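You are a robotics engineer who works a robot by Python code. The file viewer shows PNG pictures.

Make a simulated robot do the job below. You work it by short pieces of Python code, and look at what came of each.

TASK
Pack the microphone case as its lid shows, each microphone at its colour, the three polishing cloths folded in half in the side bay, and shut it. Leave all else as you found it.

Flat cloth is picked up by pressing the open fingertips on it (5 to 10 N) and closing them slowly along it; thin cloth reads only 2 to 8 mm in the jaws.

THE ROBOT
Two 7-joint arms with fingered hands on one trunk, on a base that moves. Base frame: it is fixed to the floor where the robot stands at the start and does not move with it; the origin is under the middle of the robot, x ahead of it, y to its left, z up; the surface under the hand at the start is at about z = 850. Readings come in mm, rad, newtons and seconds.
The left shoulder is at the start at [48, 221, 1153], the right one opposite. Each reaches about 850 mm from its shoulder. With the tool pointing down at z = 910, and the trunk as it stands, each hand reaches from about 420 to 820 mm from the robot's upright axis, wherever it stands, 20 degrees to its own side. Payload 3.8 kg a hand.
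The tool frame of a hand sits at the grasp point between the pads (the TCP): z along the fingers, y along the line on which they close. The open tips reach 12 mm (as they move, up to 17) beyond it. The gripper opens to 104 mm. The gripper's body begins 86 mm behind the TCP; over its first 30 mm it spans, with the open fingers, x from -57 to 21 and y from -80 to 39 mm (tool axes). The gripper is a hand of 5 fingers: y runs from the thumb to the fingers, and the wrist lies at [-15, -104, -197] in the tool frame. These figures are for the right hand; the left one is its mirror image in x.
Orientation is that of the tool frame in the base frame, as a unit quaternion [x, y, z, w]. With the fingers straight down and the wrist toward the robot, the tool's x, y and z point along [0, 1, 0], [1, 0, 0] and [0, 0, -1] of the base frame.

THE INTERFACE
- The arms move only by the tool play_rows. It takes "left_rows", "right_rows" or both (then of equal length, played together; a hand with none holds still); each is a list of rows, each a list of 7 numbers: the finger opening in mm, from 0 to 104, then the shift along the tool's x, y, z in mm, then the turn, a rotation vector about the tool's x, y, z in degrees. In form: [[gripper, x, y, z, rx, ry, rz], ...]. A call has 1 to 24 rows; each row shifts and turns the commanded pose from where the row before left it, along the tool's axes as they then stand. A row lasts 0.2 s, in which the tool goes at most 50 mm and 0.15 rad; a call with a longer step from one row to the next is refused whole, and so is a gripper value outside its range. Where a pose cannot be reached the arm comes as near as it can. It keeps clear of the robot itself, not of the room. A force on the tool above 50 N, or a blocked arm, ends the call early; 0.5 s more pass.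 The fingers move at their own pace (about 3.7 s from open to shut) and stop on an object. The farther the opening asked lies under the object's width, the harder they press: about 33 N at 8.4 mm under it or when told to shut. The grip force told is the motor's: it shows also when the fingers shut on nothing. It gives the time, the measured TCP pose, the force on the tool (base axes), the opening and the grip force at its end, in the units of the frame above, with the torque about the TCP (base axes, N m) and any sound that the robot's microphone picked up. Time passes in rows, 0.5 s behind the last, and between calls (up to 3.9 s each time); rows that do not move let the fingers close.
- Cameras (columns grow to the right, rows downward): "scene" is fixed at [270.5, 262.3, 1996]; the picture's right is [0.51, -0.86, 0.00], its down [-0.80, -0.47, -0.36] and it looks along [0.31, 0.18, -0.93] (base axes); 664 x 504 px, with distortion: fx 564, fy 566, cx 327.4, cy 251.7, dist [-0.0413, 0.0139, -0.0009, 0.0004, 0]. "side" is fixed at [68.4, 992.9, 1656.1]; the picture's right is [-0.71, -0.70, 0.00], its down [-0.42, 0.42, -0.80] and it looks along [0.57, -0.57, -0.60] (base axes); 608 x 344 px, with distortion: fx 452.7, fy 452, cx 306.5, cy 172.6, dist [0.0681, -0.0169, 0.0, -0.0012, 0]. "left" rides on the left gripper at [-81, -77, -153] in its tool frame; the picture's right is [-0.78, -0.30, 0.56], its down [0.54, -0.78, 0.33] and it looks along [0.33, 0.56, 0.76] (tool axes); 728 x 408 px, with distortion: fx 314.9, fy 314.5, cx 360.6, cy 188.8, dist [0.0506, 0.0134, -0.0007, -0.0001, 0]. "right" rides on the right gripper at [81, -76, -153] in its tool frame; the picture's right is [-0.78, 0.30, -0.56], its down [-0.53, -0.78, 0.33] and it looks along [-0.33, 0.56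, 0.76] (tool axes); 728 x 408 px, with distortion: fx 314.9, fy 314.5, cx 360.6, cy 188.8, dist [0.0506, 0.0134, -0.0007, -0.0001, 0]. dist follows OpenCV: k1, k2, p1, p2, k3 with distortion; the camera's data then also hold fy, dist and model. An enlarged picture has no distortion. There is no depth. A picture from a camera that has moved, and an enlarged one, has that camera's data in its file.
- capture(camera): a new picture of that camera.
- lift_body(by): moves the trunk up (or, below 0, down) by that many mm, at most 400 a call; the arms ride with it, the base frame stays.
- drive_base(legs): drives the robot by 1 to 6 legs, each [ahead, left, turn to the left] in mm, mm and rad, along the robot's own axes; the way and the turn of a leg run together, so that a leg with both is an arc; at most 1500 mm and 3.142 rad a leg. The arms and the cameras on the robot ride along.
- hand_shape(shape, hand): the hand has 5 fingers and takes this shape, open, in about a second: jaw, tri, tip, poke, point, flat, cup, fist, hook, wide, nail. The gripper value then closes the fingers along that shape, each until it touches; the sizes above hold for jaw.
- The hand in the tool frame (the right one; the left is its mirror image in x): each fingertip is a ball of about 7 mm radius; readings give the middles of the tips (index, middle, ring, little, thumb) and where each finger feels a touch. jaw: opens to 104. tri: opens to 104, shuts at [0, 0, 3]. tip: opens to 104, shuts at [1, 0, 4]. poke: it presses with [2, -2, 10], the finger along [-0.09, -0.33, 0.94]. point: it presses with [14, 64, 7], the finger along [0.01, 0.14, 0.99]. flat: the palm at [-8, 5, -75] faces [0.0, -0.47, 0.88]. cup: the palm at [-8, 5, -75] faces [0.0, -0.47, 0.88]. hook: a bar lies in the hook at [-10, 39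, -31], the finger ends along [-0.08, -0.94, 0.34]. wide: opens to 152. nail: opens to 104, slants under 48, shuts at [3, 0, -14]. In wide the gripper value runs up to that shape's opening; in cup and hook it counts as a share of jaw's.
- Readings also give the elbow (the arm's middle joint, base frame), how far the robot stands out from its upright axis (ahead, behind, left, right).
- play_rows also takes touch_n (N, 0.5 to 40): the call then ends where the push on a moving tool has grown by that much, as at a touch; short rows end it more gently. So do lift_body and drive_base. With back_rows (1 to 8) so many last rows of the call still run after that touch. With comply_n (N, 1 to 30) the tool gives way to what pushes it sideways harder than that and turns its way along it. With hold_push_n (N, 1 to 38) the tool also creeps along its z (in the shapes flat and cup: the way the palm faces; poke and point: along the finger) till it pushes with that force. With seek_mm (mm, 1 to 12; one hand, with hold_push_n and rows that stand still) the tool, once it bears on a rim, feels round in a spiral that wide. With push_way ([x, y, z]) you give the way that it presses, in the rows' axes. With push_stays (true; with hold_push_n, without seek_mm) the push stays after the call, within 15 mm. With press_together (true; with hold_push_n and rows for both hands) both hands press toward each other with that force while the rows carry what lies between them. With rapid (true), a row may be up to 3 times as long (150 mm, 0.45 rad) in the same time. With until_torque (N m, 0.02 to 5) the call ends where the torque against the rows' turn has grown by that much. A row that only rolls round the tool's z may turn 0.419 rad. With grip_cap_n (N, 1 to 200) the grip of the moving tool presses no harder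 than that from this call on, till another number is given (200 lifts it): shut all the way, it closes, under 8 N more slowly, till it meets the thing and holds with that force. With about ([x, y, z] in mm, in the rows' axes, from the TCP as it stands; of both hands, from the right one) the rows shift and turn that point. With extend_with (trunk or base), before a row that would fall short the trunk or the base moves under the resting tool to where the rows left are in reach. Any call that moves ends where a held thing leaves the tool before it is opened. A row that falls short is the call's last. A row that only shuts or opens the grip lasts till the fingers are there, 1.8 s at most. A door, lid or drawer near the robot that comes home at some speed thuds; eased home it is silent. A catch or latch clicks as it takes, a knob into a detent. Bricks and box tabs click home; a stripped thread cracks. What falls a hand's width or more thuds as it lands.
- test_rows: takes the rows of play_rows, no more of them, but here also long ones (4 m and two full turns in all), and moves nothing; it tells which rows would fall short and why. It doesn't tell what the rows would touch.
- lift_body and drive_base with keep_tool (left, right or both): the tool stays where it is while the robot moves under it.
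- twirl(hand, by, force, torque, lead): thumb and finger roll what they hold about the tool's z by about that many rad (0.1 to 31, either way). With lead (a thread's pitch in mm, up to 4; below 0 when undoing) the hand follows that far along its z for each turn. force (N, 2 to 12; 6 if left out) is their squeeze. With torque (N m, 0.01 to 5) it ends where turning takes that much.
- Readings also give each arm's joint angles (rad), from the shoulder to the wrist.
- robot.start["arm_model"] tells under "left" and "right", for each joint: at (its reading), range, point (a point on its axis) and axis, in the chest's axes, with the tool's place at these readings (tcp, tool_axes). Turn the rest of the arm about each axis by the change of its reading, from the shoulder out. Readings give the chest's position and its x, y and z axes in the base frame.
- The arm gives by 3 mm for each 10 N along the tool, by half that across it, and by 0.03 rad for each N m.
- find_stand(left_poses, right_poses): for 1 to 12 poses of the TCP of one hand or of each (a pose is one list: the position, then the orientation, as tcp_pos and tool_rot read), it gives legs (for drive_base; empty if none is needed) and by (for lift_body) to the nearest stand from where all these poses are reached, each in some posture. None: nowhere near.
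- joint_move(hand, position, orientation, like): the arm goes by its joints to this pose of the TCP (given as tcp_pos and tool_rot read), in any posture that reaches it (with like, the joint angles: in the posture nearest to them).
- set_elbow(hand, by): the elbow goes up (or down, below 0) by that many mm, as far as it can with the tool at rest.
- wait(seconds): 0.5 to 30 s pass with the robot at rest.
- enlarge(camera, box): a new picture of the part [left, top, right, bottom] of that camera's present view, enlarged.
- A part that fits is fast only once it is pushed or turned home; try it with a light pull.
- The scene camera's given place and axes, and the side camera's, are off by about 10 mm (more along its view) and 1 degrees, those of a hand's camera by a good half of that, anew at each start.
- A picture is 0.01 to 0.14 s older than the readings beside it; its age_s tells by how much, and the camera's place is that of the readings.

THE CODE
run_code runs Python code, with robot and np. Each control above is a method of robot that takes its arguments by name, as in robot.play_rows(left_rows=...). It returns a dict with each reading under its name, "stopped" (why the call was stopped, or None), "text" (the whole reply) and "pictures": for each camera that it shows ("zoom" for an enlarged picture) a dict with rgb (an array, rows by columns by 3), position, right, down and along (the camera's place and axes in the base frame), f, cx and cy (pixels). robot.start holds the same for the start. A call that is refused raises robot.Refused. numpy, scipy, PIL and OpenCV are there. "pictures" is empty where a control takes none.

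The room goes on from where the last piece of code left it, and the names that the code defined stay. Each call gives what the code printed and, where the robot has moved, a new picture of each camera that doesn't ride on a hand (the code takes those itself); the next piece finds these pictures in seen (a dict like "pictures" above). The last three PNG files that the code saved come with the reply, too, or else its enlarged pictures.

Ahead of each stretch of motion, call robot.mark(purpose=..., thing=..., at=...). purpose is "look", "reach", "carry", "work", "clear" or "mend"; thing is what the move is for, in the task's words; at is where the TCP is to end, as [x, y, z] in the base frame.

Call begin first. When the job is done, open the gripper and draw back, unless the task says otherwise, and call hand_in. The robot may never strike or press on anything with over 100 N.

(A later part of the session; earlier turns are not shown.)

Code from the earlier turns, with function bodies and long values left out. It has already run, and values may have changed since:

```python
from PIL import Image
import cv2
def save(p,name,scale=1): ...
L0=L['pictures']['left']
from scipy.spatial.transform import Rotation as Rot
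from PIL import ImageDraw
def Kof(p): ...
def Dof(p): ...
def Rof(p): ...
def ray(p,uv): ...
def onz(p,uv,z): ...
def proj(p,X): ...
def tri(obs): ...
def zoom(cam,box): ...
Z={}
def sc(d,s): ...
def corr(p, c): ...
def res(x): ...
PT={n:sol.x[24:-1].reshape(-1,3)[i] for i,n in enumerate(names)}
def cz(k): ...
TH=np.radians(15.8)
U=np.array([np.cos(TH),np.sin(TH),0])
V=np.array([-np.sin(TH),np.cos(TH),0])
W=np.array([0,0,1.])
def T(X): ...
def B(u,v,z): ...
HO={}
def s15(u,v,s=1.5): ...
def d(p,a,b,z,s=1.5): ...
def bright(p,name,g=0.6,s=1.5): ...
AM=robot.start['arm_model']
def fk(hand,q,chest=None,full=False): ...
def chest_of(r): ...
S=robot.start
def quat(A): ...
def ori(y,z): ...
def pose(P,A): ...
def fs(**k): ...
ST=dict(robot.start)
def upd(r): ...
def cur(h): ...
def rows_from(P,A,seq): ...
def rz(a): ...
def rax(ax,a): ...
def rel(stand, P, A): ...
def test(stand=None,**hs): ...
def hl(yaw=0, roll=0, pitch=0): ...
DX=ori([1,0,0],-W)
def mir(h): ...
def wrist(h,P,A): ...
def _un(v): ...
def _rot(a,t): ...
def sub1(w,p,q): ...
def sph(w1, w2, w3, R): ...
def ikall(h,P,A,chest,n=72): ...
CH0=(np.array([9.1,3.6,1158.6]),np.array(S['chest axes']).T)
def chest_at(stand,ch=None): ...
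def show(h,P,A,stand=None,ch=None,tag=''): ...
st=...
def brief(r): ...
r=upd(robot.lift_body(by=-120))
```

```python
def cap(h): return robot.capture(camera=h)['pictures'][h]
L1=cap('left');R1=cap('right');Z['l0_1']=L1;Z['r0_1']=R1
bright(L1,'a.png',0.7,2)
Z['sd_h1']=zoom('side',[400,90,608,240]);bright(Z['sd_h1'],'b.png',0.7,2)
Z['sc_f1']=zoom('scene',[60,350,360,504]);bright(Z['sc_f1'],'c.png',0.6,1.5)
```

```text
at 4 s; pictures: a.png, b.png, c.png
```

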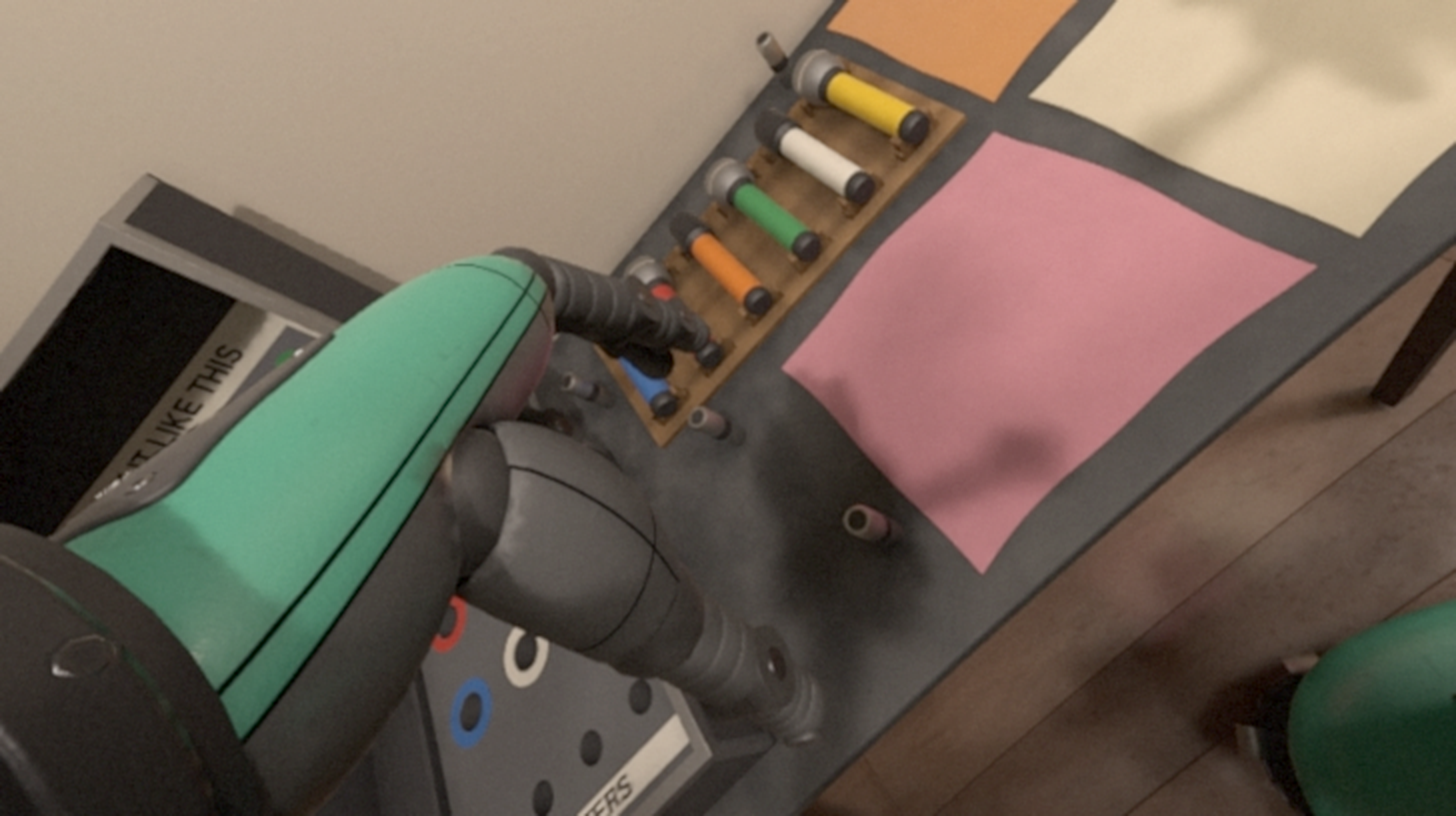

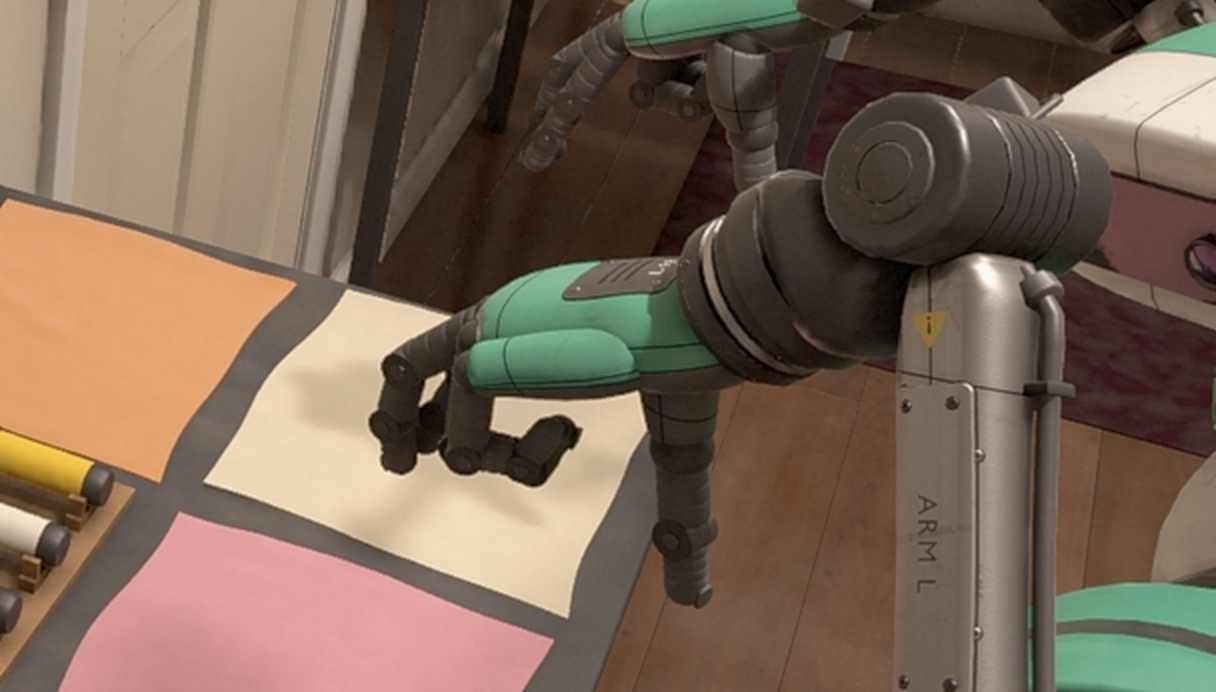

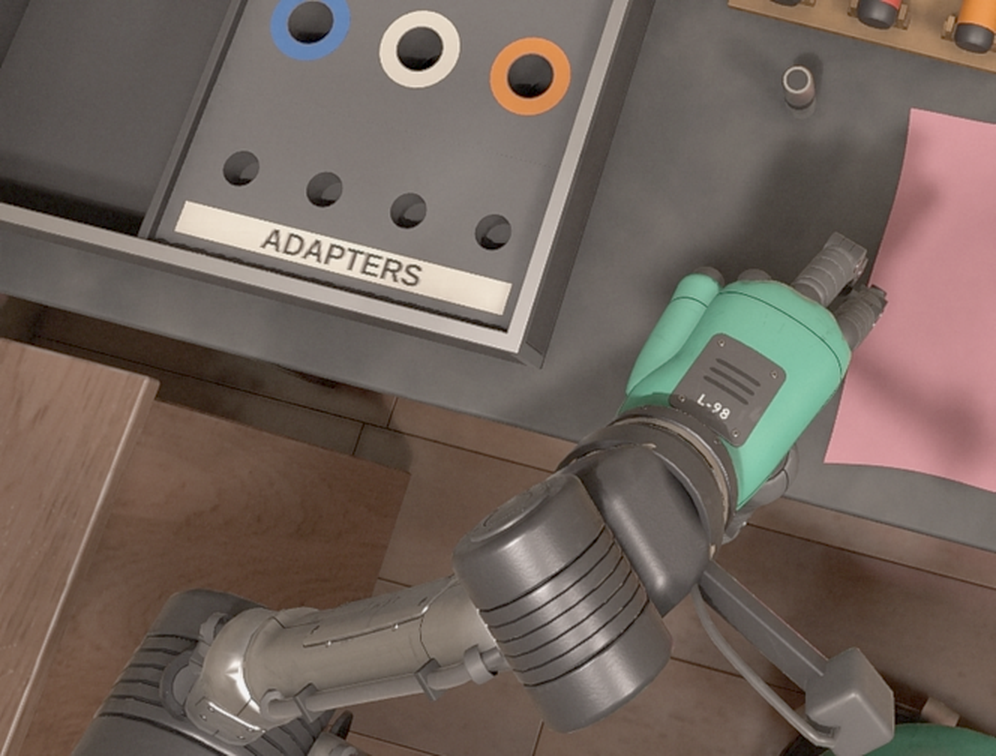

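```python
o1=sc(dict(P_FL=(782,369),P_FR=(994,132),P_NL=(982,574),P_NR=(1317,266),C_FL=(1028,96),C_NL=(1360,238),O_FL=(828,28),O_NL=(993,101),tray_NR=(966,116),tray_NL=(662,446),ad1=(764,39),ad2=(698,417),ad3=(858,521),ad4=(569,381),blue=(470,713),white=(526,657),h4=(640,695),h3=(591,748),h2=(543,798)),2)
p=cz('l0_1')
for k,uv in o1.items():
    X=PT.get(k,HO.get(k));print(k,np.round(proj(p,X)-uv,1),np.round(T(onz(p,uv,X[2]))-T(X),1))
# ---- clearance model (table frame boxes) ----
def hand_pts(h,P,A,g,shape='tri'):
    y=g/2+7.5;L=[]
    def seg(a,b,r,n=4):
        for t in np.linspace(0,1,n): L.append(list(np.array(a)*(1-t)+np.array(b)*t)+[r])
    zt=4+5*np.sin(np.pi*min(g,104)/104)
    for x,xk in((8,12),(-9,-8)):
        pip=(x,0.55*y+22,-38);seg((x,y,zt),pip,7.5);seg(pip,(xk,26,-84),10)
    if shape=='jaw':
        for x,xk,dz in((-28,-28,-4),(-43,-47,-18)):
            pip=(x,0.55*y+22,-38+dz/2);seg((x,y,zt+dz),pip,7.5);seg(pip,(xk,26,-84),10)
    else:
        for x,xk,z in((-25,-28,-55),(-36,-47,-62)):
            seg((xk,24,-88),(xk+3,24,z+12),9);seg((xk+3,24,z+12),(x,-7,z),9)
    ip=(0,-(0.6*y+20),-40);seg((0,-y,zt-2),ip,8.5);seg(ip,(0,-58,-100),15)
    for x in(7,-18,-43): seg((x,22,-98),(x,-55,-140),16)
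    L.append([-15,-71,-153,48]);L.append([-15,-104,-197,62]);L.append([86,-84,-164,26]);L.append([50,-84,-168,14])
    L=np.array(L,float);return P+(L[:,:3]*mir(h))@A.T,L[:,3]
def boxd(X,lo,hi):
    q=np.maximum(np.array(lo)-X,X-np.array(hi));return np.linalg.norm(np.maximum(q,0),axis=1)+np.minimum(q.max(1),0)
BOX=dict(wall=([903,-2000,0],[1200,2000,2500]),table=([380,-296,780],[903,840,848]),foam=([415,417,848],[715,655,915.5]),rimR=([415,417,848],[715,427,927.5]),rimL=([415,807,848],[715,817,927.5]),rimN=([415,417,848],[425,817,927.5]),rimF=([704,417,848],[715,817,927.5]),div=([415,645,848],[715,655,922]),floor=([415,655,848],[715,817,855]),side=([-600,677,0],[353,1190,760]))
LID=[99.5];HINGE=np.array([718,0,928.])
def lid_d(X):
    a=np.radians(LID[0]);e1=np.array([-np.cos(a),0,np.sin(a)]);e2=np.array([np.sin(a),0,np.cos(a)])
    Y=np.c_[(X-HINGE)@e1,X[:,1],(X-HINGE)@e2]
    return np.min([boxd(Y,*b_) for b_ in(([0,417,0],[301,428,97]),([0,807,0],[301,818,97]),([0,417,0],[11,818,97]),([290,417,0],[301,818,97]),([0,417,88],[301,818,97]))],axis=0)
CYL={k:(T(PT[k])[:2],9,848,906) for k in('ad1','ad2','ad3','ad4')}
MV=dict(blue=336.5,red=274.6,orange=212.3,green=150.2,white=88,yellow=25.8)
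for k,v_ in MV.items(): BOX['m_'+k]=([669,v_-12.5,848],[775,v_+12.5,888]);r_=23 if k in('red','green','yellow') else 18;BOX['mh_'+k]=([780,v_-r_,848],[829,v_+r_,875.5+r_])
BOX['tray']=([663,-9,848],[832,372,853])
def clear(X,R,skip=()):
    X=np.c_[X@U,X@V,X[:,2]];o={}
    for k,b_ in BOX.items():
        if k not in skip: o[k]=(boxd(X,*b_)-R).min()
    if 'lid' not in skip:o['lid']=(lid_d(X)-R).min()
    for k,(c,r_,z0,z1) in CYL.items():
        if k in skip: continue
        a=np.linalg.norm(X[:,:2]-c,axis=1)-r_;b_=np.maximum(X[:,2]-z1,z0-X[:,2]);o[k]=(np.hypot(np.maximum(a,0),np.maximum(b_,0))+np.minimum(np.maximum(a,b_),0)-R).min()
    return o
def check(left=None,right=None,skip=(),shape='tri',lim=30):
    best={}
    for i in range(len(left or right)):
        hp={}
        for h,sq in(('left',left),('right',right)):
            if sq: 
                g,P,A=sq[i];hp[h]=hand_pts(h,P,A,g,shape)
                for k,v_ in clear(*hp[h],skip).items():
                    if v_<best.get(h[0]+':'+k,(lim,))[0]: best[h[0]+':'+k]=(round(float(v_)),i)
        if len(hp)==2:
            (X,R1_),(Y,R2_)=hp['left'],hp['right'];v_=(np.linalg.norm(X[:,None]-Y[None],axis=2)-R1_[:,None]-R2_[None]).min()
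            if v_<best.get('self',(100,))[0]: best['self']=(round(float(v_)),i)
    return best
for yaw in(10,15,20,25):
    print(yaw,check([(45,B(519,205,862),hl(-yaw,0))],[(45,B(519,25,862),hl(yaw,0))]))
CH1=(np.array([57.9,3.7,1027.]),np.array(ST['chest axes']).T)
for st in[(130,170,40),(130,170,50),(150,190,45),(150,170,55)]:
  for pit in(-10,-20):
    show('left',B(474,790,946),rz(90)@rax(V,-pit*0+0.0)@hl(-15,0,pit),st,CH1,tag=f'{st}{pit}');show('right',B(654,790,946),hl(100,0,pit),st,CH1)
```

```text
P_FL [0.3 0.3] [0.8 0.  0. ]
P_FR [0.2 1.1] [ 1.7 -1.3  0. ]
P_NL [0.  0.7] [ 0.6 -0.6  0. ]
P_NR [0.  1.2] [ 0.9 -1.1  0. ]
C_FL [1.2 1.4] [ 3.6 -1.3  0. ]
C_NL [-0.4  0.8] [ 0.3 -0.9  0. ]
O_FL [0.2 0.7] [ 2.1 -1.1  0. ]
O_NL [0.8 0.9] [ 2.5 -0.7  0. ]
tray_NR [-0.2  0.3] [ 0.2 -0.6  0. ]
tray_NL [-0.3  0.7] [ 0.6 -1.2  0. ]
ad1 [-0.2  0.4] [ 0.3 -0.9  0. ]
ad2 [0.1 0.6] [ 1.  -0.4  0. ]
ad3 [-0.8  0.1] [-0.7 -0.9  0. ]
ad4 [-0.   0.8] [ 1.4 -0.8  0. ]
blue [ 1.4 -0.8] [1.  3.3 0. ]
white [ 0.6 -2.6] [-2.5  2.8  0. ]
h4 [0.1 0.5] [ 0.6 -0.2  0. ]
h3 [0.4 0. ] [0.4 0.6 0. ]
h2 [0.5 0.1] [0.6 0.8 0. ]
10 {'l:table': (-2, 0), 'r:table': (-2, 0), 'self': (-12, 0)}
15 {'l:table': (-2, 0), 'l:ad3': (29, 0), 'r:table': (-2, 0), 'self': (5, 0)}
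20 {'l:table': (-2, 0), 'l:ad3': (26, 0), 'r:table': (-2, 0), 'self': (24, 0)}
25 {'l:table': (-2, 0), 'l:ad3': (23, 0), 'r:table': (-2, 0), 'self': (43, 0)}
(130, 170, 40)-10 left d=459 | br1 n=43 mg=0.54 q=[ 2.4  0.8 -1.9  1.7  1.1 -1.5  1.5] E=[  95.  677. 1117.] | br-1 n=35 mg=0.54 q=[ 2.4  0.8 -1.9  1.7 -2.   1.5 -1.6] E=[  95.  677. 1117.]
 right d=696
(130, 170, 40)-20 left d=433 | br1 n=41 mg=0.52 q=[ 2.4  0.8 -2.   1.8  0.9 -1.5  1.6] E=[  91.  678. 1115.] | br-1 n=34 mg=0.52 q=[ 2.4  0.8 -2.   1.8 -2.2  1.5 -1.5] E=[  91.  678. 1115.]
 right d=671
(130, 170, 50)-10 left d=500 | br1 n=33 mg=0.63 q=[ 2.3  0.5 -1.9  1.5  1.2 -1.4  1.5] E=[  95.  649. 1126.] | br-1 n=26 mg=0.63 q=[ 2.3  0.5 -1.9  1.5 -2.   1.4 -1.7] E=[  95.  649. 1126.]
 right d=656
(130, 170, 50)-20 left d=474 | br1 n=33 mg=0.60 q=[ 2.3  0.5 -1.9  1.6  1.  -1.4  1.6] E=[  89.  652. 1123.] | br-1 n=26 mg=0.60 q=[ 2.3  0.5 -1.9  1.6 -2.2  1.4 -1.5] E=[  89.  652. 1123.]
 right d=631
(150, 190, 45)-10 left d=452 | br1 n=41 mg=0.54 q=[ 2.4  0.7 -1.9  1.7  1.2 -1.4  1.5] E=[  96.  683. 1132.] | br-1 n=35 mg=0.54 q=[ 2.4  0.7 -1.9  1.7 -2.   1.4 -1.6] E=[  96.  683. 1132.]
 right d=649
(150, 190, 45)-20 left d=426 | br1 n=41 mg=0.53 q=[ 2.4  0.7 -2.   1.8  1.  -1.5  1.7] E=[  93.  685. 1130.] | br-1 n=34 mg=0.53 q=[ 2.4  0.7 -2.   1.8 -2.2  1.5 -1.5] E=[  93.  685. 1130.]
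 right d=624
(150, 170, 55)-10 left d=505 | br1 n=33 mg=0.63 q=[ 2.3  0.4 -1.9  1.4  1.2 -1.3  1.4] E=[  96.  636. 1131.] | br-1 n=26 mg=0.63 q=[ 2.3  0.4 -1.9  1.4 -1.9  1.3 -1.7] E=[  96.  636. 1131.]
 right d=626
(150, 170, 55)-20 left d=478 | br1 n=33 mg=0.63 q=[ 2.3  0.4 -1.9  1.6  1.  -1.4  1.6] E=[  89.  639. 1129.] | br-1 n=25 mg=0.63 q=[ 2.3  0.4 -1.9  1.6 -2.2  1.4 -1.5] E=[  89.  639. 1129.]
 right d=601 | br1 n=40 mg=0.54 q=[ 2.2  0.3 -2.   0.7 -0.6  0.7  2.5] E=[ 593.  318. 1083.] | br-1 n=44 mg=0.69 q=[ 2.   0.3 -1.4  0.7  1.9 -0.8 -0.5] E=[ 600.  320. 1041.]
at 4 s; pictures: none, as the robot has not moved
```

```python
def topview(p,z,u0,u1,v0,v1,s=2,grid=50,name=None,g=0.8,marks=()):
    uu=np.arange(u1,u0,-1/s);vv=np.arange(v1,v0,-1/s);Vv,Uu=np.meshgrid(vv,uu)
    X=Uu[...,None]*U+Vv[...,None]*V+z*W
    c=(X.reshape(-1,3)-p['position'])@Rof(p).T;x=c[:,0]/c[:,2];y=c[:,1]/c[:,2];k1,k2,p1_,p2_,k3=Dof(p);r2=x*x+y*y
    f=1+k1*r2+k2*r2**2+k3*r2**3;xd=x*f+2*p1_*x*y+p2_*(r2+2*x*x);yd=y*f+p1_*(r2+2*y*y)+2*p2_*x*y;K=Kof(p)
    im=cv2.remap(p['rgb'],(xd*K[0,0]+K[0,2]).reshape(Uu.shape).astype(np.float32),(yd*K[1,1]+K[1,2]).reshape(Uu.shape).astype(np.float32),cv2.INTER_CUBIC)
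    if name:
        I=Image.fromarray((255*(im/255.)**g).astype(np.uint8));d_=ImageDraw.Draw(I,'RGBA')
        for u in range(int(np.ceil(u0/grid))*grid,int(u1),grid): d_.line([(0,(u1-u)*s),(I.width,(u1-u)*s)],fill=(0,255,255,60));d_.text((2,(u1-u)*s),str(u),fill=(0,255,255))
        for v in range(int(np.ceil(v0/grid))*grid,int(v1),grid): d_.line([((v1-v)*s,0),((v1-v)*s,I.height)],fill=(0,255,255,60));d_.text(((v1-v)*s+2,2),str(v),fill=(0,255,255))
        for u,v in marks: d_.ellipse([(v1-v)*s-3,(u1-u)*s-3,(v1-v)*s+3,(u1-u)*s+3],outline=(255,0,0))
        I.save(name)
    return im,uu,vv
im,uu,vv=topview(cz('sc_cl'),848,370,910,-310,260,2,name='a.png')
m=im.astype(int).max(2)>115
for nm,vs,(a_,b_) in(('pink',(225,208,160,115,70,22,5),(392,650)),('cream',(-55,-67,-110,-160),(388,643)),('orange',(-45,-61,-110,-154,-200,-247,-265),(640,897))):
    for v in vs:
        col=m[:,np.argmin(abs(vv-v))]&(uu>a_)&(uu<b_);print(nm,v,uu[col].min(),uu[col].max(),(uu[col].min()+uu[col].max())/2)
im,uu,vv=topview(cz('r0a'),848,370,910,-310,260,2,name='b.png');m=im.astype(int).max(2)>135
for v in(-67,-160,-253):
    col=m[:,np.argmin(abs(vv-v))]&(uu>388)&(uu<643);print('cream',v,uu[col].min(),uu[col].max(),(uu[col].min()+uu[col].max())/2)
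```

```text
pink 225 408.5 628.0 518.25
pink 208 411.5 630.0 520.75
pink 160 415.0 634.0 524.5
pink 115 414.5 639.0 526.75
pink 70 416.5 635.5 526.0
pink 22 414.0 632.0 523.0
pink 5 412.0 633.0 522.5
cream -55 412.0 631.5 521.75
cream -67 419.0 631.0 525.0
cream -110 403.5 632.0 517.75
cream -160 416.0 635.0 525.5
orange -45 657.5 878.5 768.0
orange -61 660.0 878.5 769.25
orange -110 662.0 881.5 771.75
orange -154 661.0 886.0 773.5
orange -200 663.0 881.5 772.25
orange -247 659.0 877.0 768.0
orange -265 656.5 877.0 766.75
cream -67 413.5 631.0 522.25
cream -160 410.5 635.0 522.75
cream -253 428.5 623.5 526.0
at 4 s; pictures: a.png, b.png
```

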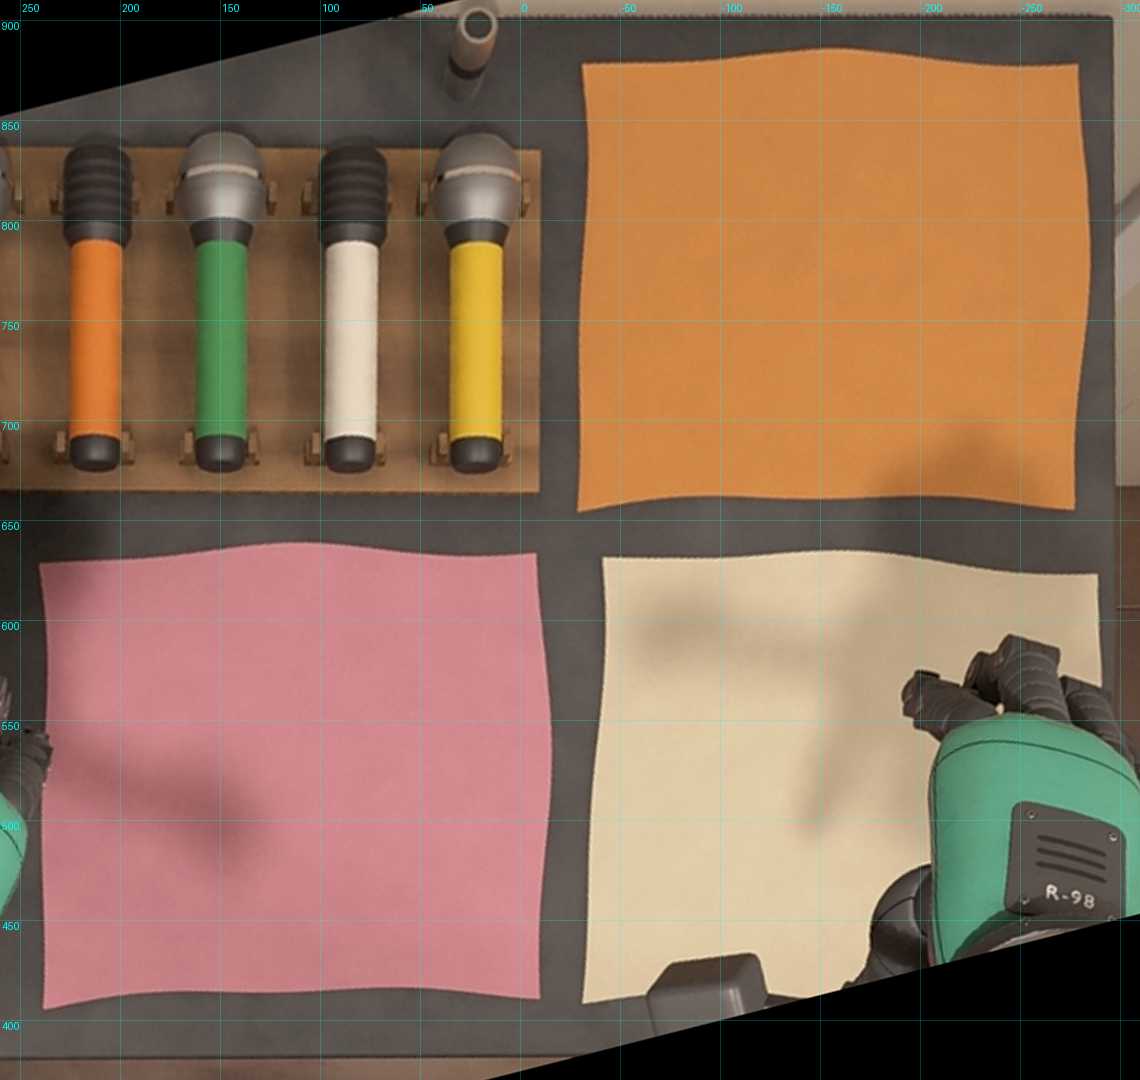

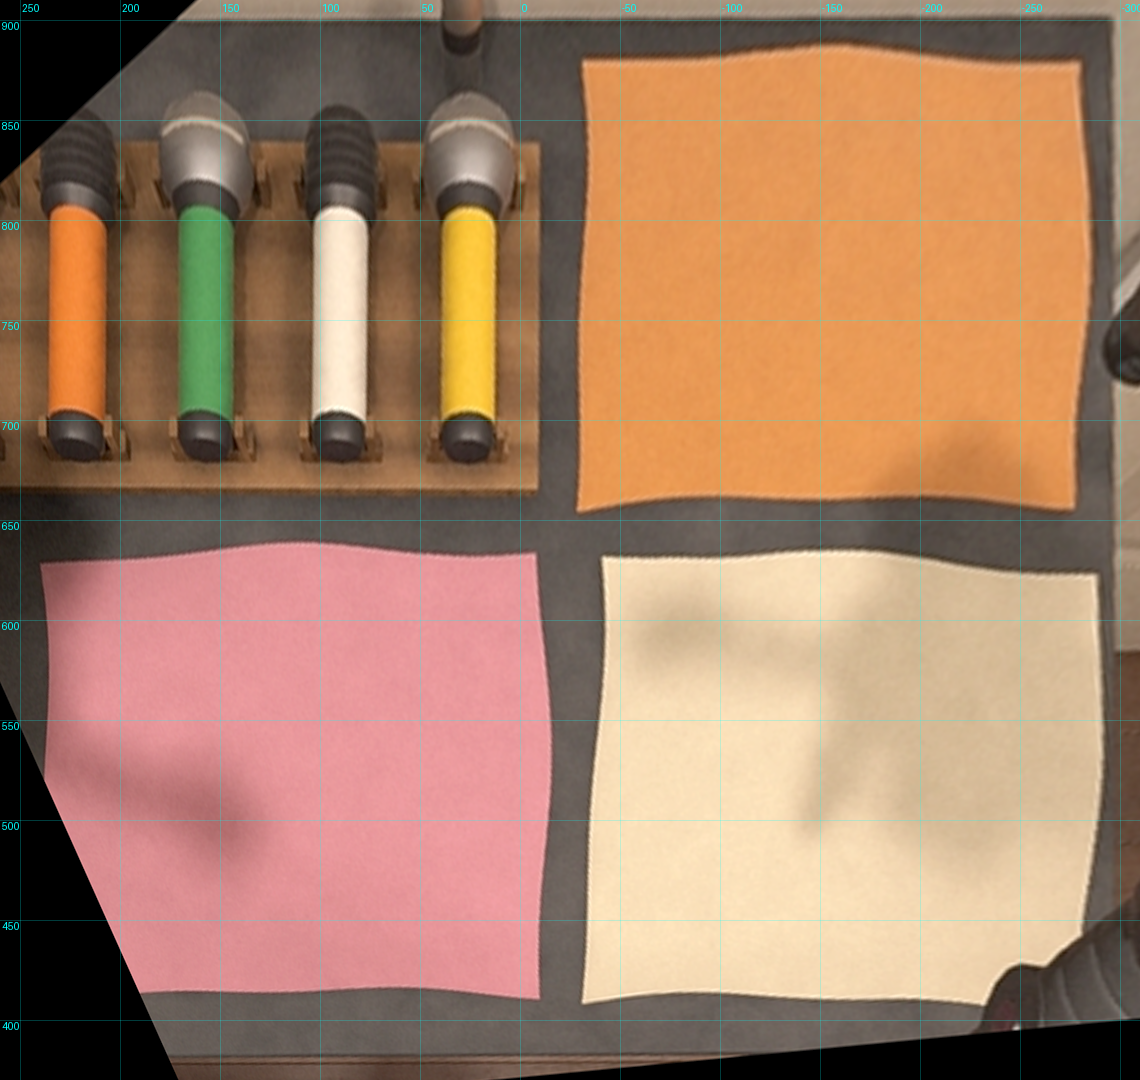

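```python
from scipy.interpolate import PchipInterpolator as PC
CMD={}
def start(h):
    P,A=cur(h)
    if h in CMD:
        g,P2,A2=CMD[h]
        if np.linalg.norm(P2-P)<4: return g,P2,A2
    return min(104,ST[h+'_width']),P,A
def plan(vmax=44,wmax=0.14,v0=18,v1=12,vs=None,frm=None,**hs):
    # hs: hand -> waypoints (g,P,A); returns hand -> dense list of row targets
    n=len(next(iter(hs.values())));F={};cost=np.zeros(n)
    full={h:[(frm[h] if frm else start(h))]+list(w) for h,w in hs.items()}
    for h,w in full.items():
        for i in range(n): cost[i]=max(cost[i],np.linalg.norm(w[i+1][1]-w[i][1])/vmax,Rot.from_matrix(w[i][2].T@w[i+1][2]).magnitude()/wmax,0.3)
    k=np.r_[0,np.cumsum(cost)];s=np.linspace(0,k[-1],600)
    for h,w in full.items():
        Am=w[len(w)//2][2];rv=PC(k,[Rot.from_matrix(Am.T@x[2]).as_rotvec() for x in w])
        F[h]=(PC(k,[x[0] for x in w]),PC(k,[x[1] for x in w]),rv,Am)
    dt=np.zeros(len(s)-1)
    for h,(fg,fp,rv,Am) in F.items():
        Rr=Rot.from_rotvec(rv(s));dt=np.maximum(dt,np.maximum(np.linalg.norm(np.diff(fp(s),axis=0),axis=1)/vmax,(Rr[:-1].inv()*Rr[1:]).magnitude()/wmax))
    c=np.cumsum(dt)-dt/2;tot=dt.sum();acc=0.33
    sp=np.minimum(1,np.minimum(np.sqrt((v0/vmax)**2+2*acc*c),np.sqrt((v1/vmax)**2+2*acc*(tot-c))))
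    if vs is not None: sp=np.minimum(sp,np.interp(s[1:],k,[vmax]+list(vs))/vmax)
    t=np.r_[0,np.cumsum(dt/sp+1e-9)];N=max(1,int(np.ceil(t[-1]-1e-3)));sk=np.interp(np.linspace(0,t[-1],N+1)[1:],t,s)
    return {h:[(float(np.clip(fg(x),0,104)),fp(x),Am@Rot.from_rotvec(rv(x)).as_matrix()) for x in sk] for h,(fg,fp,rv,Am) in F.items()}
def tst(pl_):
    n=len(next(iter(pl_.values())));idx=np.unique(np.round(np.linspace(0,n-1,min(n,24))).astype(int))
    r=robot.test_rows(**{h+'_rows':rows_from(*cur(h),[sq[i] for i in idx]) for h,sq in pl_.items()})
    t=[l for l in r['text'].split('\n') if 'fingertips at the last' not in l];print(n,'rows:',' | '.join(t));return 'every row' in r['text']
def play(pl_,quiet=False,**kw):
    n=len(next(iter(pl_.values())));R_={h:rows_from(*start(h)[1:],sq) for h,sq in pl_.items()}
    nb=int(np.ceil(n/24));cuts=np.round(np.linspace(0,n,nb+1)).astype(int)
    for a_,b_ in zip(cuts[:-1],cuts[1:]):
        r=robot.play_rows(**{h+'_rows':x[a_:b_] for h,x in R_.items()},**kw);upd(r)
        if r['stopped']: break
    for h,sq in pl_.items():
        if r['stopped'] or 'hold_push_n' in kw or 'comply_n' in kw: CMD.pop(h,None)
        else: CMD[h]=sq[-1]
    if not quiet:
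        brief(r)
        for h,sq in pl_.items():
            P,A=cur(h);print('  err',h,T(P-sq[-1][1]),round(np.degrees(Rot.from_matrix(A.T@sq[-1][2]).magnitude()),1))
        ex=[l for l in r['text'].split('\n') if not any(l.startswith(x) for x in('time_s','left_t','right_t','left_w','right_w','left_g','right_g','left_s','right_s','left_f','right_f','left_j','right_j','left_e','right_e','trunk','robot x','stands','chest'))]
        if ex: print(ex)
    return r
def mark(p,t,P): robot.mark(purpose=p,thing=t,at=[float(x) for x in P])
YW=17
AL=hl(-YW,0,0);AR=hl(YW,0,0)
PL=B(520,204.5,848);PR=B(523,18.5,848)
pl_=plan(left=[(55,PL+B(-15,0,110),AL),(45,PL+W*30,AL)],right=[(55,PR+B(-15,-15,110),AR),(45,PR+W*30,AR)])
print(check(**pl_));tst(pl_)
show('left',PL+W*14,AL);show('right',PR+W*14,AR)
show('left',PL+W*200,AL);show('right',PR+W*200,AR)
```

```text
{'self': (19, 8), 'l:table': (14, 8), 'r:table': (14, 8)}
9 rows: every row is in reach
 left d=283 | br1 n=29 mg=0.12 q=[ 1.7  1.8 -1.3  2.4  1.3 -1.1  0.6] E=[ 189.  477. 1031.] | br-1 n=29 mg=0.12 q=[ 1.7  1.8 -1.3  2.4 -1.8  1.1 -2.5] E=[ 189.  477. 1031.]
 right d=451 | br1 n=29 mg=0.55 q=[ 2.   0.2 -1.6  1.7 -2.   1.2 -2.1] E=[ 307. -333. 1055.] | br-1 n=33 mg=0.55 q=[ 2.   0.2 -1.6  1.7  1.1 -1.2  1.1] E=[ 307. -333. 1055.]
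 left d=362 | br1 n=18 mg=0.42 q=[ 0.8  1.8  0.2  2.1  1.8 -1.4  0.5] E=[ 217.  460. 1100.] | br-1 n=18 mg=0.42 q=[ 0.5  1.7  0.5  2.1 -1.4  1.6 -2.6] E=[ 245.  460. 1067.]
 right d=505 | br1 n=24 mg=0.50 q=[ 2.5  0.1 -1.5  1.4 -1.5  1.3 -2.3] E=[ 267. -306. 1178.] | br-1 n=24 mg=0.50 q=[ 2.5  0.1 -1.5  1.4  1.7 -1.3  0.9] E=[ 267. -306. 1178.]
at 4 s; pictures: scene, side
```

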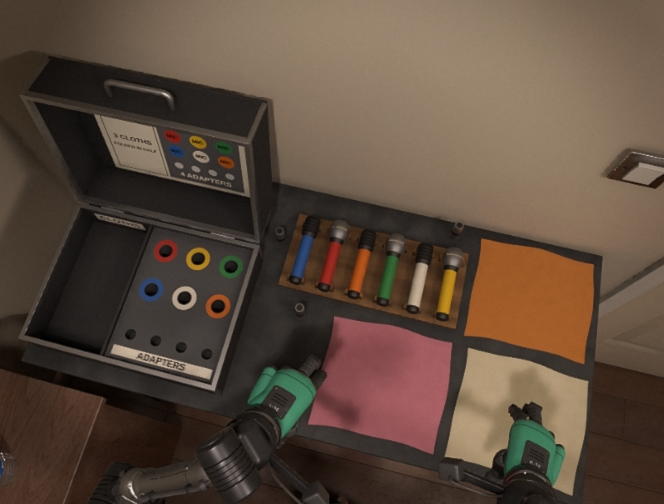

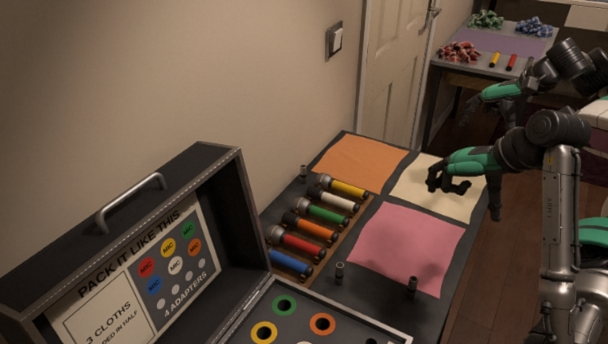

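```python
BAYST=(155,205,62)
def bayA(h,pit): return rz(90)@rax(V,pit)@(AL if h=='left' else AR)   # pit<0: fingers point on toward +v
print(T(bayA('left',-15)[:,2]),T(bayA('left',-15)[:,1]),T(bayA('right',-15)[:,1]))
UB=564;HS=91
def bayP(h,v,z): return B(UB+(-HS if h=='left' else HS),v,z)
def chain(h,P0,A0):
    sq=[(55,P0+B(-15,0,110),A0),(45,P0+W*14,A0),(0,P0+W*200,A0)]
    for v,z,pit in((720,1050,-10),(790,975,-15),(785,945,-15),(750,915,-12),(712,892,-8),(720,1050,-8)):
        sq.append((0,)+rel(BAYST,bayP(h,v,z),bayA(h,pit)))
    return sq
r=test(left=chain('left',PL,AL),right=chain('right',PR,AR));print(r['text'])
for v,z,pit in((720,1050,-10),(790,975,-15),(785,945,-15),(750,915,-12),(712,892,-8)):
    for h in('left','right'): show(h,bayP(h,v,z),bayA(h,pit),BAYST,CH1)
    print(check([(5,bayP('left',v,z),bayA('left',pit))],[(5,bayP('right',v,z),bayA('right',pit))]))
```

```text
[ 0.   0.3 -1. ] [0.3 0.9 0.2] [-0.3  0.9  0.2]
left hand would fall short: row 4, 5, 6, 7, 8, 9 (row 4: joint 2 at its end (1 is at the shoulder); short by 123.0 mm and 0.07 rad; the last pose is in reach with the trunk moved by 50.0 mm; with extend_with the robot looks for a place from which the rows are in reach)
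right hand would fall short: row 4, 5, 6, 7, 8, 9 (row 4: joint 7 at its end (1 is at the shoulder); short by 129.0 mm and 0.07 rad; another posture of the arm reaches the last pose; with extend_with the robot looks for a place from which the rows are in reach)
left fingertips at the last pose, as now bent (base frame): [[663.0, -43.0, 1052.0], [661.0, -26.0, 1052.0], [587.0, -27.0, 1102.0], [583.0, -16.0, 1110.0], [546.0, -57.0, 1038.0]]
right fingertips at the last pose, as now bent (base frame): [[726.0, -160.0, 1052.0], [739.0, -171.0, 1052.0], [696.0, -233.0, 1102.0], [703.0, -242.0, 1109.0], [649.0, -248.0, 1038.0]]
 left d=515 | br1 n=20 mg=0.44 q=[ 2.5  0.1 -1.7  1.4  1.4 -1.5  1.4] E=[ 102.  611. 1187.] | br-1 n=20 mg=0.44 q=[ 2.5  0.1 -1.7  1.4 -1.7  1.5 -1.8] E=[ 102.  611. 1187.]
 right d=551 | br1 n=53 mg=0.36 q=[ 2.6  0.7 -2.1  1.2 -0.7  1.   2.6] E=[ 630.  277. 1162.] | br-1 n=59 mg=0.76 q=[ 2.1  0.8 -1.3  1.2  1.8 -1.2 -0.4] E=[ 655.  300. 1082.]
{'r:lid': (5, 0), 'self': (15, 0)}
 left d=511 | br1 n=33 mg=0.58 q=[ 2.4  0.2 -1.8  1.4  1.2 -1.4  1.4] E=[  99.  637. 1150.] | br-1 n=26 mg=0.58 q=[ 2.4  0.2 -1.8  1.4 -2.   1.4 -1.7] E=[  99.  637. 1150.]
 right d=567 | br1 n=48 mg=0.47 q=[ 1.6  0.2 -0.1  1.  -2.4  1.5  2.5] E=[569. 413. 950.] | br-1 n=54 mg=0.97 q=[ 1.9  0.6 -1.3  1.   1.7 -1.  -0.4] E=[ 642.  339. 1040.]
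{'self': (15, 0)}
 left d=502 | br1 n=34 mg=0.60 q=[ 2.3  0.2 -1.8  1.5  1.1 -1.4  1.5] E=[ 100.  644. 1135.] | br-1 n=27 mg=0.60 q=[ 2.3  0.2 -1.8  1.5 -2.   1.4 -1.7] E=[ 100.  644. 1135.]
 right d=557 | br1 n=46 mg=0.48 q=[ 1.5  0.2 -0.1  1.1 -2.4  1.5  2.5] E=[569. 404. 925.] | br-1 n=52 mg=1.02 q=[ 1.9  0.7 -1.4  1.1  1.8 -0.9 -0.4] E=[ 651.  325. 1037.]
{'l:rimL': (11, 0), 'r:rimL': (11, 0), 'self': (15, 0)}
 left d=486 | br1 n=34 mg=0.59 q=[ 2.3  0.2 -1.9  1.5  1.2 -1.4  1.6] E=[ 103.  644. 1133.] | br-1 n=28 mg=0.59 q=[ 2.3  0.2 -1.9  1.5 -2.   1.4 -1.6] E=[ 103.  644. 1133.]
 right d=532 | br1 n=44 mg=0.42 q=[ 2.4  0.8 -2.1  1.3 -0.8  0.7  2.6] E=[ 651.  290. 1106.] | br-1 n=50 mg=1.05 q=[ 1.9  0.8 -1.4  1.3  1.8 -1.  -0.4] E=[ 665.  295. 1024.]
{'self': (15, 0)}
 left d=473 | br1 n=35 mg=0.57 q=[ 2.3  0.2 -1.9  1.6  1.2 -1.4  1.7] E=[ 108.  641. 1134.] | br-1 n=29 mg=0.57 q=[ 2.3  0.2 -1.9  1.6 -1.9  1.4 -1.5] E=[ 108.  641. 1134.]
 right d=510 | br1 n=43 mg=0.37 q=[ 2.4  0.8 -2.2  1.4 -0.9  0.7  2.6] E=[ 660.  265. 1107.] | br-1 n=48 mg=1.02 q=[ 2.   0.9 -1.5  1.4  1.8 -0.9 -0.4] E=[ 675.  264. 1031.]
{'l:foam': (15, 0), 'l:rimN': (14, 0), 'l:div': (13, 0), 'l:floor': (24, 0), 'r:foam': (15, 0), 'r:rimF': (15, 0), 'r:div': (13, 0), 'r:floor': (24, 0), 'r:lid': (22, 0), 'self': (15, 0)}
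at 4 s; pictures: scene, side
```

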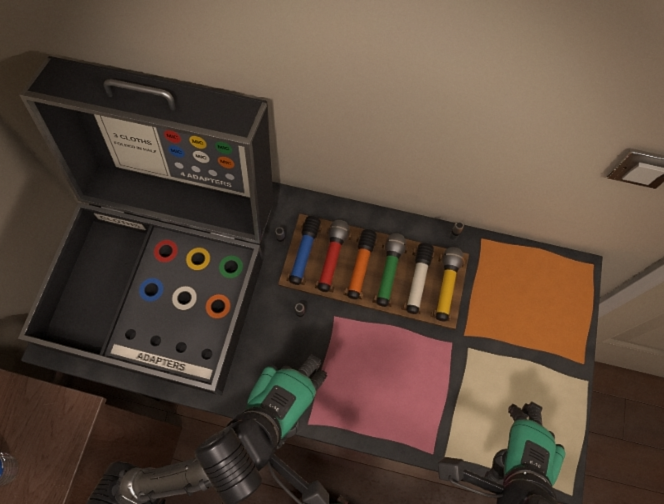

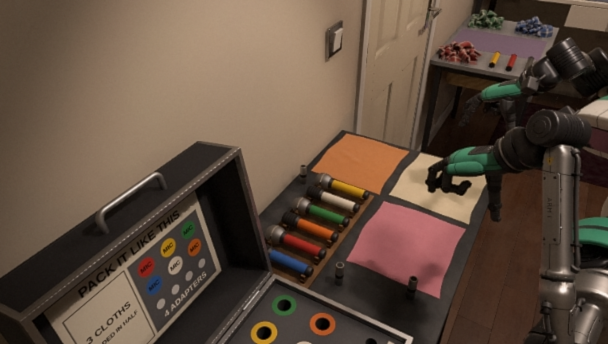

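```python
PL=B(521,-70,848);PR=B(518,-256,848)
def pick_q(h,P,A,qref,chest=None,w=None):
    d_,o=ikall(h,P,A,chest or chest_of(ST),144)
    return min(o,key=lambda x:np.sum((x[1]-np.array(qref))**2))
for z in(14,200):
    show('left',PL+W*z,AL);show('right',PR+W*z,AR)
qR=pick_q('right',PR+B(-10,0,200),AR,[2.2,0.7,-1.8,2,1.2,-1.4,0.8]);qL=pick_q('left',PL+B(-10,0,200),AL,[2.2,0.7,-1.8,2,1.2,-1.4,1.4])
print(qR,qL)
for h,q in(('right',qR),('left',qL)):
    q0=np.array(ST[h+'_joint angles'])
    for t in np.linspace(0,1,9):
        P,A,pts=fk(h,q0*(1-t)+q[1]*t,chest_of(ST),True);X,R_=hand_pts(h,P,A,100);print(h,round(t,2),T(P),'zmin',round((X[:,2]-R_).min()),'E',T(pts[3]),{k:round(v) for k,v in clear(X,R_).items() if v<80})
```

```text
left d=348 | br1 n=31 mg=0.36 q=[ 2.4  0.7 -2.   2.2  1.2 -1.2  1.5] E=[ 400.  296. 1129.] | br-1 n=30 mg=0.36 q=[ 2.4  0.7 -2.   2.2 -1.9  1.2 -1.7] E=[ 400.  296. 1129.]
 right d=398 | br1 n=32 mg=0.42 q=[ 2.5  0.9 -2.1  2.  -1.6  0.8 -2.6] E=[ 156. -485. 1118.] | br-1 n=41 mg=0.56 q=[ 2.   0.9 -1.6  2.   1.4 -1.1  0.5] E=[ 162. -501. 1037.]
 left d=415 | br1 n=23 mg=0.43 q=[ 2.5  0.7 -1.5  1.9  1.5 -1.6  1.2] E=[ 392.  289. 1151.] | br-1 n=23 mg=0.43 q=[ 2.5  0.7 -1.5  1.9 -1.6  1.6 -2. ] E=[ 392.  289. 1151.]
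 right d=458 | br1 n=30 mg=0.26 q=[ 2.1  0.8 -1.2  1.7 -1.6  1.5 -2.7] E=[ 197. -473. 1079.] | br-1 n=30 mg=0.64 q=[ 2.3  0.8 -1.4  1.7  1.7 -1.4  0.4] E=[ 178. -475. 1110.]
(0.6336043159014952, array([ 2.3,  0.8, -1.4,  1.7,  1.7, -1.4,  0.4]), array([ 295.9, -414.5, 1108.8])) (0.42702794154056045, array([ 2.5,  0.7, -1.5,  1.9,  1.5, -1.6,  1.2]), array([ 295.6,  385.3, 1154. ]))
right 0.0 [ 423.4  -68.4 1111.1] zmin 1099 E [ 250.9 -348.5 1177.1] {}
right 0.12 [ 384.9   19.2 1111.7] zmin 1074 E [ 245.2 -367.9 1170.2] {}
right 0.25 [ 352.4   79.8 1184.3] zmin 1127 E [ 238.3 -386.5 1162.8] {}
right 0.38 [ 373.5   82.6 1294. ] zmin 1205 E [ 230.1 -404.5 1154.7] {}
right 0.5 [ 454.6   22.  1372.6] zmin 1227 E [ 220.8 -421.5 1146.2] {}
right 0.62 [ 555.2  -76.9 1366.8] zmin 1184 E [ 210.2 -437.6 1137.2] {}
right 0.75 [ 616.1 -172.8 1275.2] zmin 1158 E [ 198.5 -452.7 1128. ] {}
right 0.88 [ 598.9 -233.6 1146.9] zmin 1112 E [ 185.7 -466.6 1118.5] {}
right 1.0 [ 507.9 -256.  1048.2] zmin 1036 E [ 171.9 -479.4 1108.8] {}
left 0.0 [ 404.3  244.7 1131.6] zmin 1119 E [ 205.6  469.  1074.5] {}
left 0.12 [ 433.9  229.5 1116.4] zmin 1103 E [ 235.3  466.3 1047.5] {}
left 0.25 [ 461.1  198.8 1104.3] zmin 1089 E [ 269.8  455.1 1030.6] {}
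left 0.38 [ 482.5  155.4 1095.8] zmin 1079 E [ 305.6  436.7 1025.6] {}
left 0.5 [ 496.1  103.7 1089.6] zmin 1071 E [ 339.   412.5 1032.9] {}
left 0.62 [ 502.    49.6 1083.1] zmin 1064 E [ 366.5  384.  1051.7] {}
left 0.75 [ 502.9   -1.  1074. ] zmin 1055 E [ 385.3  353.1 1080. ] {}
left 0.88 [ 504.   -42.4 1061.5] zmin 1045 E [ 393.2  321.4 1115.2] {}
left 1.0 [ 511.1  -70.1 1048. ] zmin 1036 E [ 389.5  290.1 1154. ] {}
at 4 s; pictures: none, as the robot has not moved
```

```python
def jm(h,P,A,like):
    try:
        r=robot.joint_move(hand=h,position=[float(x) for x in P],orientation=[float(x) for x in quat(A)],like=[float(x) for x in like])
    except robot.Refused as e:
        print('refused',e);return None
    CMD.pop(h,None);brief(r);return r
mark('reach','cream polishing cloth',PR+W*14)
r=jm('right',PR+B(-10,0,170),AR,qR[1])
if r:
    mark('reach','cream polishing cloth',PL+W*14)
    r=jm('left',PL+B(-10,0,170),AL,qL[1])
```

```text
t=8.4 stopped=None
 left: T=[ 406.3  244.4 1129.9] w=102.2 gf=0.1 F=[ 0.  -0.2 -0.6] q=[1.176, 1.749, 0.257, 2.089, 1.972, -1.89, 0.586] E=[ 206.4  468.6 1074.8]
 right: T=[ 508.  -256.4 1018. ] w=102.2 gf=0.1 F=[ 0.2 -0.1 -0.1] q=[2.302, 0.862, -1.492, 1.796, 1.676, -1.295, 0.431] E=[ 163.6 -487.2 1103. ]
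t=11.8 stopped=None
 left: T=[ 511.6  -69.7 1017.9] w=102.2 gf=0.0 F=[-0.1 -0.4 -0.2] q=[2.393, 0.717, -1.504, 1.972, 1.475, -1.58, 1.23] E=[ 399.8  293.2 1134. ]
 right: T=[ 508.5 -256.1 1017.8] w=102.2 gf=0.1 F=[-0.1  0.2 -0.3] q=[2.285, 0.859, -1.473, 1.796, 1.665, -1.304, 0.433] E=[ 165.8 -486.5 1101.1]
at 12 s; pictures: scene, side
```

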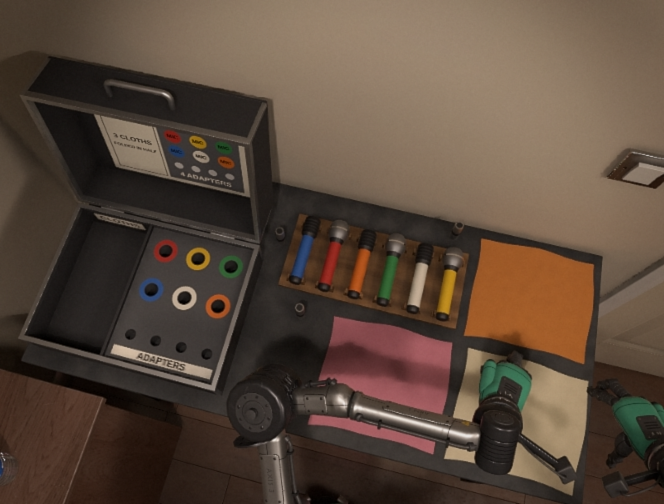

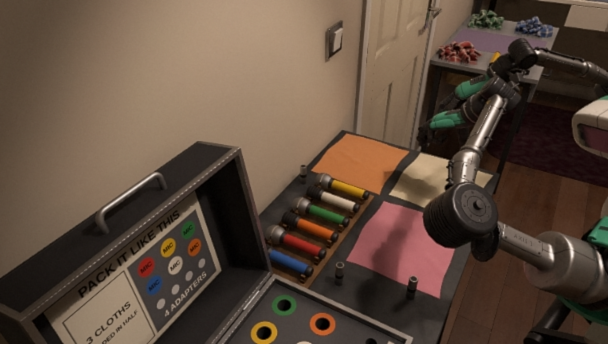

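```python
def chain(h,P0,A0,st=None):
    sq=[(45,P0+W*14,A0),(0,P0+W*170,A0)]
    for v,z,pit in((720,1010,-10),(790,975,-15),(785,945,-15),(750,915,-12),(712,892,-8),(720,1010,-8)):
        sq.append((0,)+rel(st or BAYST,bayP(h,v,z),bayA(h,pit)))
    return sq
r=test(left=chain('left',PL,AL),right=chain('right',PR,AR));print(r['text'])
Z['l0_2']=cap('left');Z['r0_2']=cap('right')
topview(cz('l0_2'),848,370,700,-310,0,2,name='a.png',marks=[(521,-70),(518,-256)])
topview(cz('r0_2'),848,370,700,-310,0,2,name='b.png',marks=[(521,-70),(518,-256)])
Z['sc_f2']=zoom('scene',[40,370,240,504]);bright(Z['sc_f2'],'c.png',0.5,1.5)
```

```text
every row is in reach
left fingertips at the last pose, as now bent (base frame): [[662.0, -43.0, 1015.0], [660.0, -26.0, 1015.0], [585.0, -26.0, 1065.0], [581.0, -16.0, 1072.0], [545.0, -57.0, 1001.0]]
right fingertips at the last pose, as now bent (base frame): [[724.0, -160.0, 1015.0], [736.0, -171.0, 1014.0], [694.0, -233.0, 1065.0], [700.0, -241.0, 1072.0], [646.0, -248.0, 1000.0]]
at 12 s; pictures: scene, side, a.png, b.png, c.png
```

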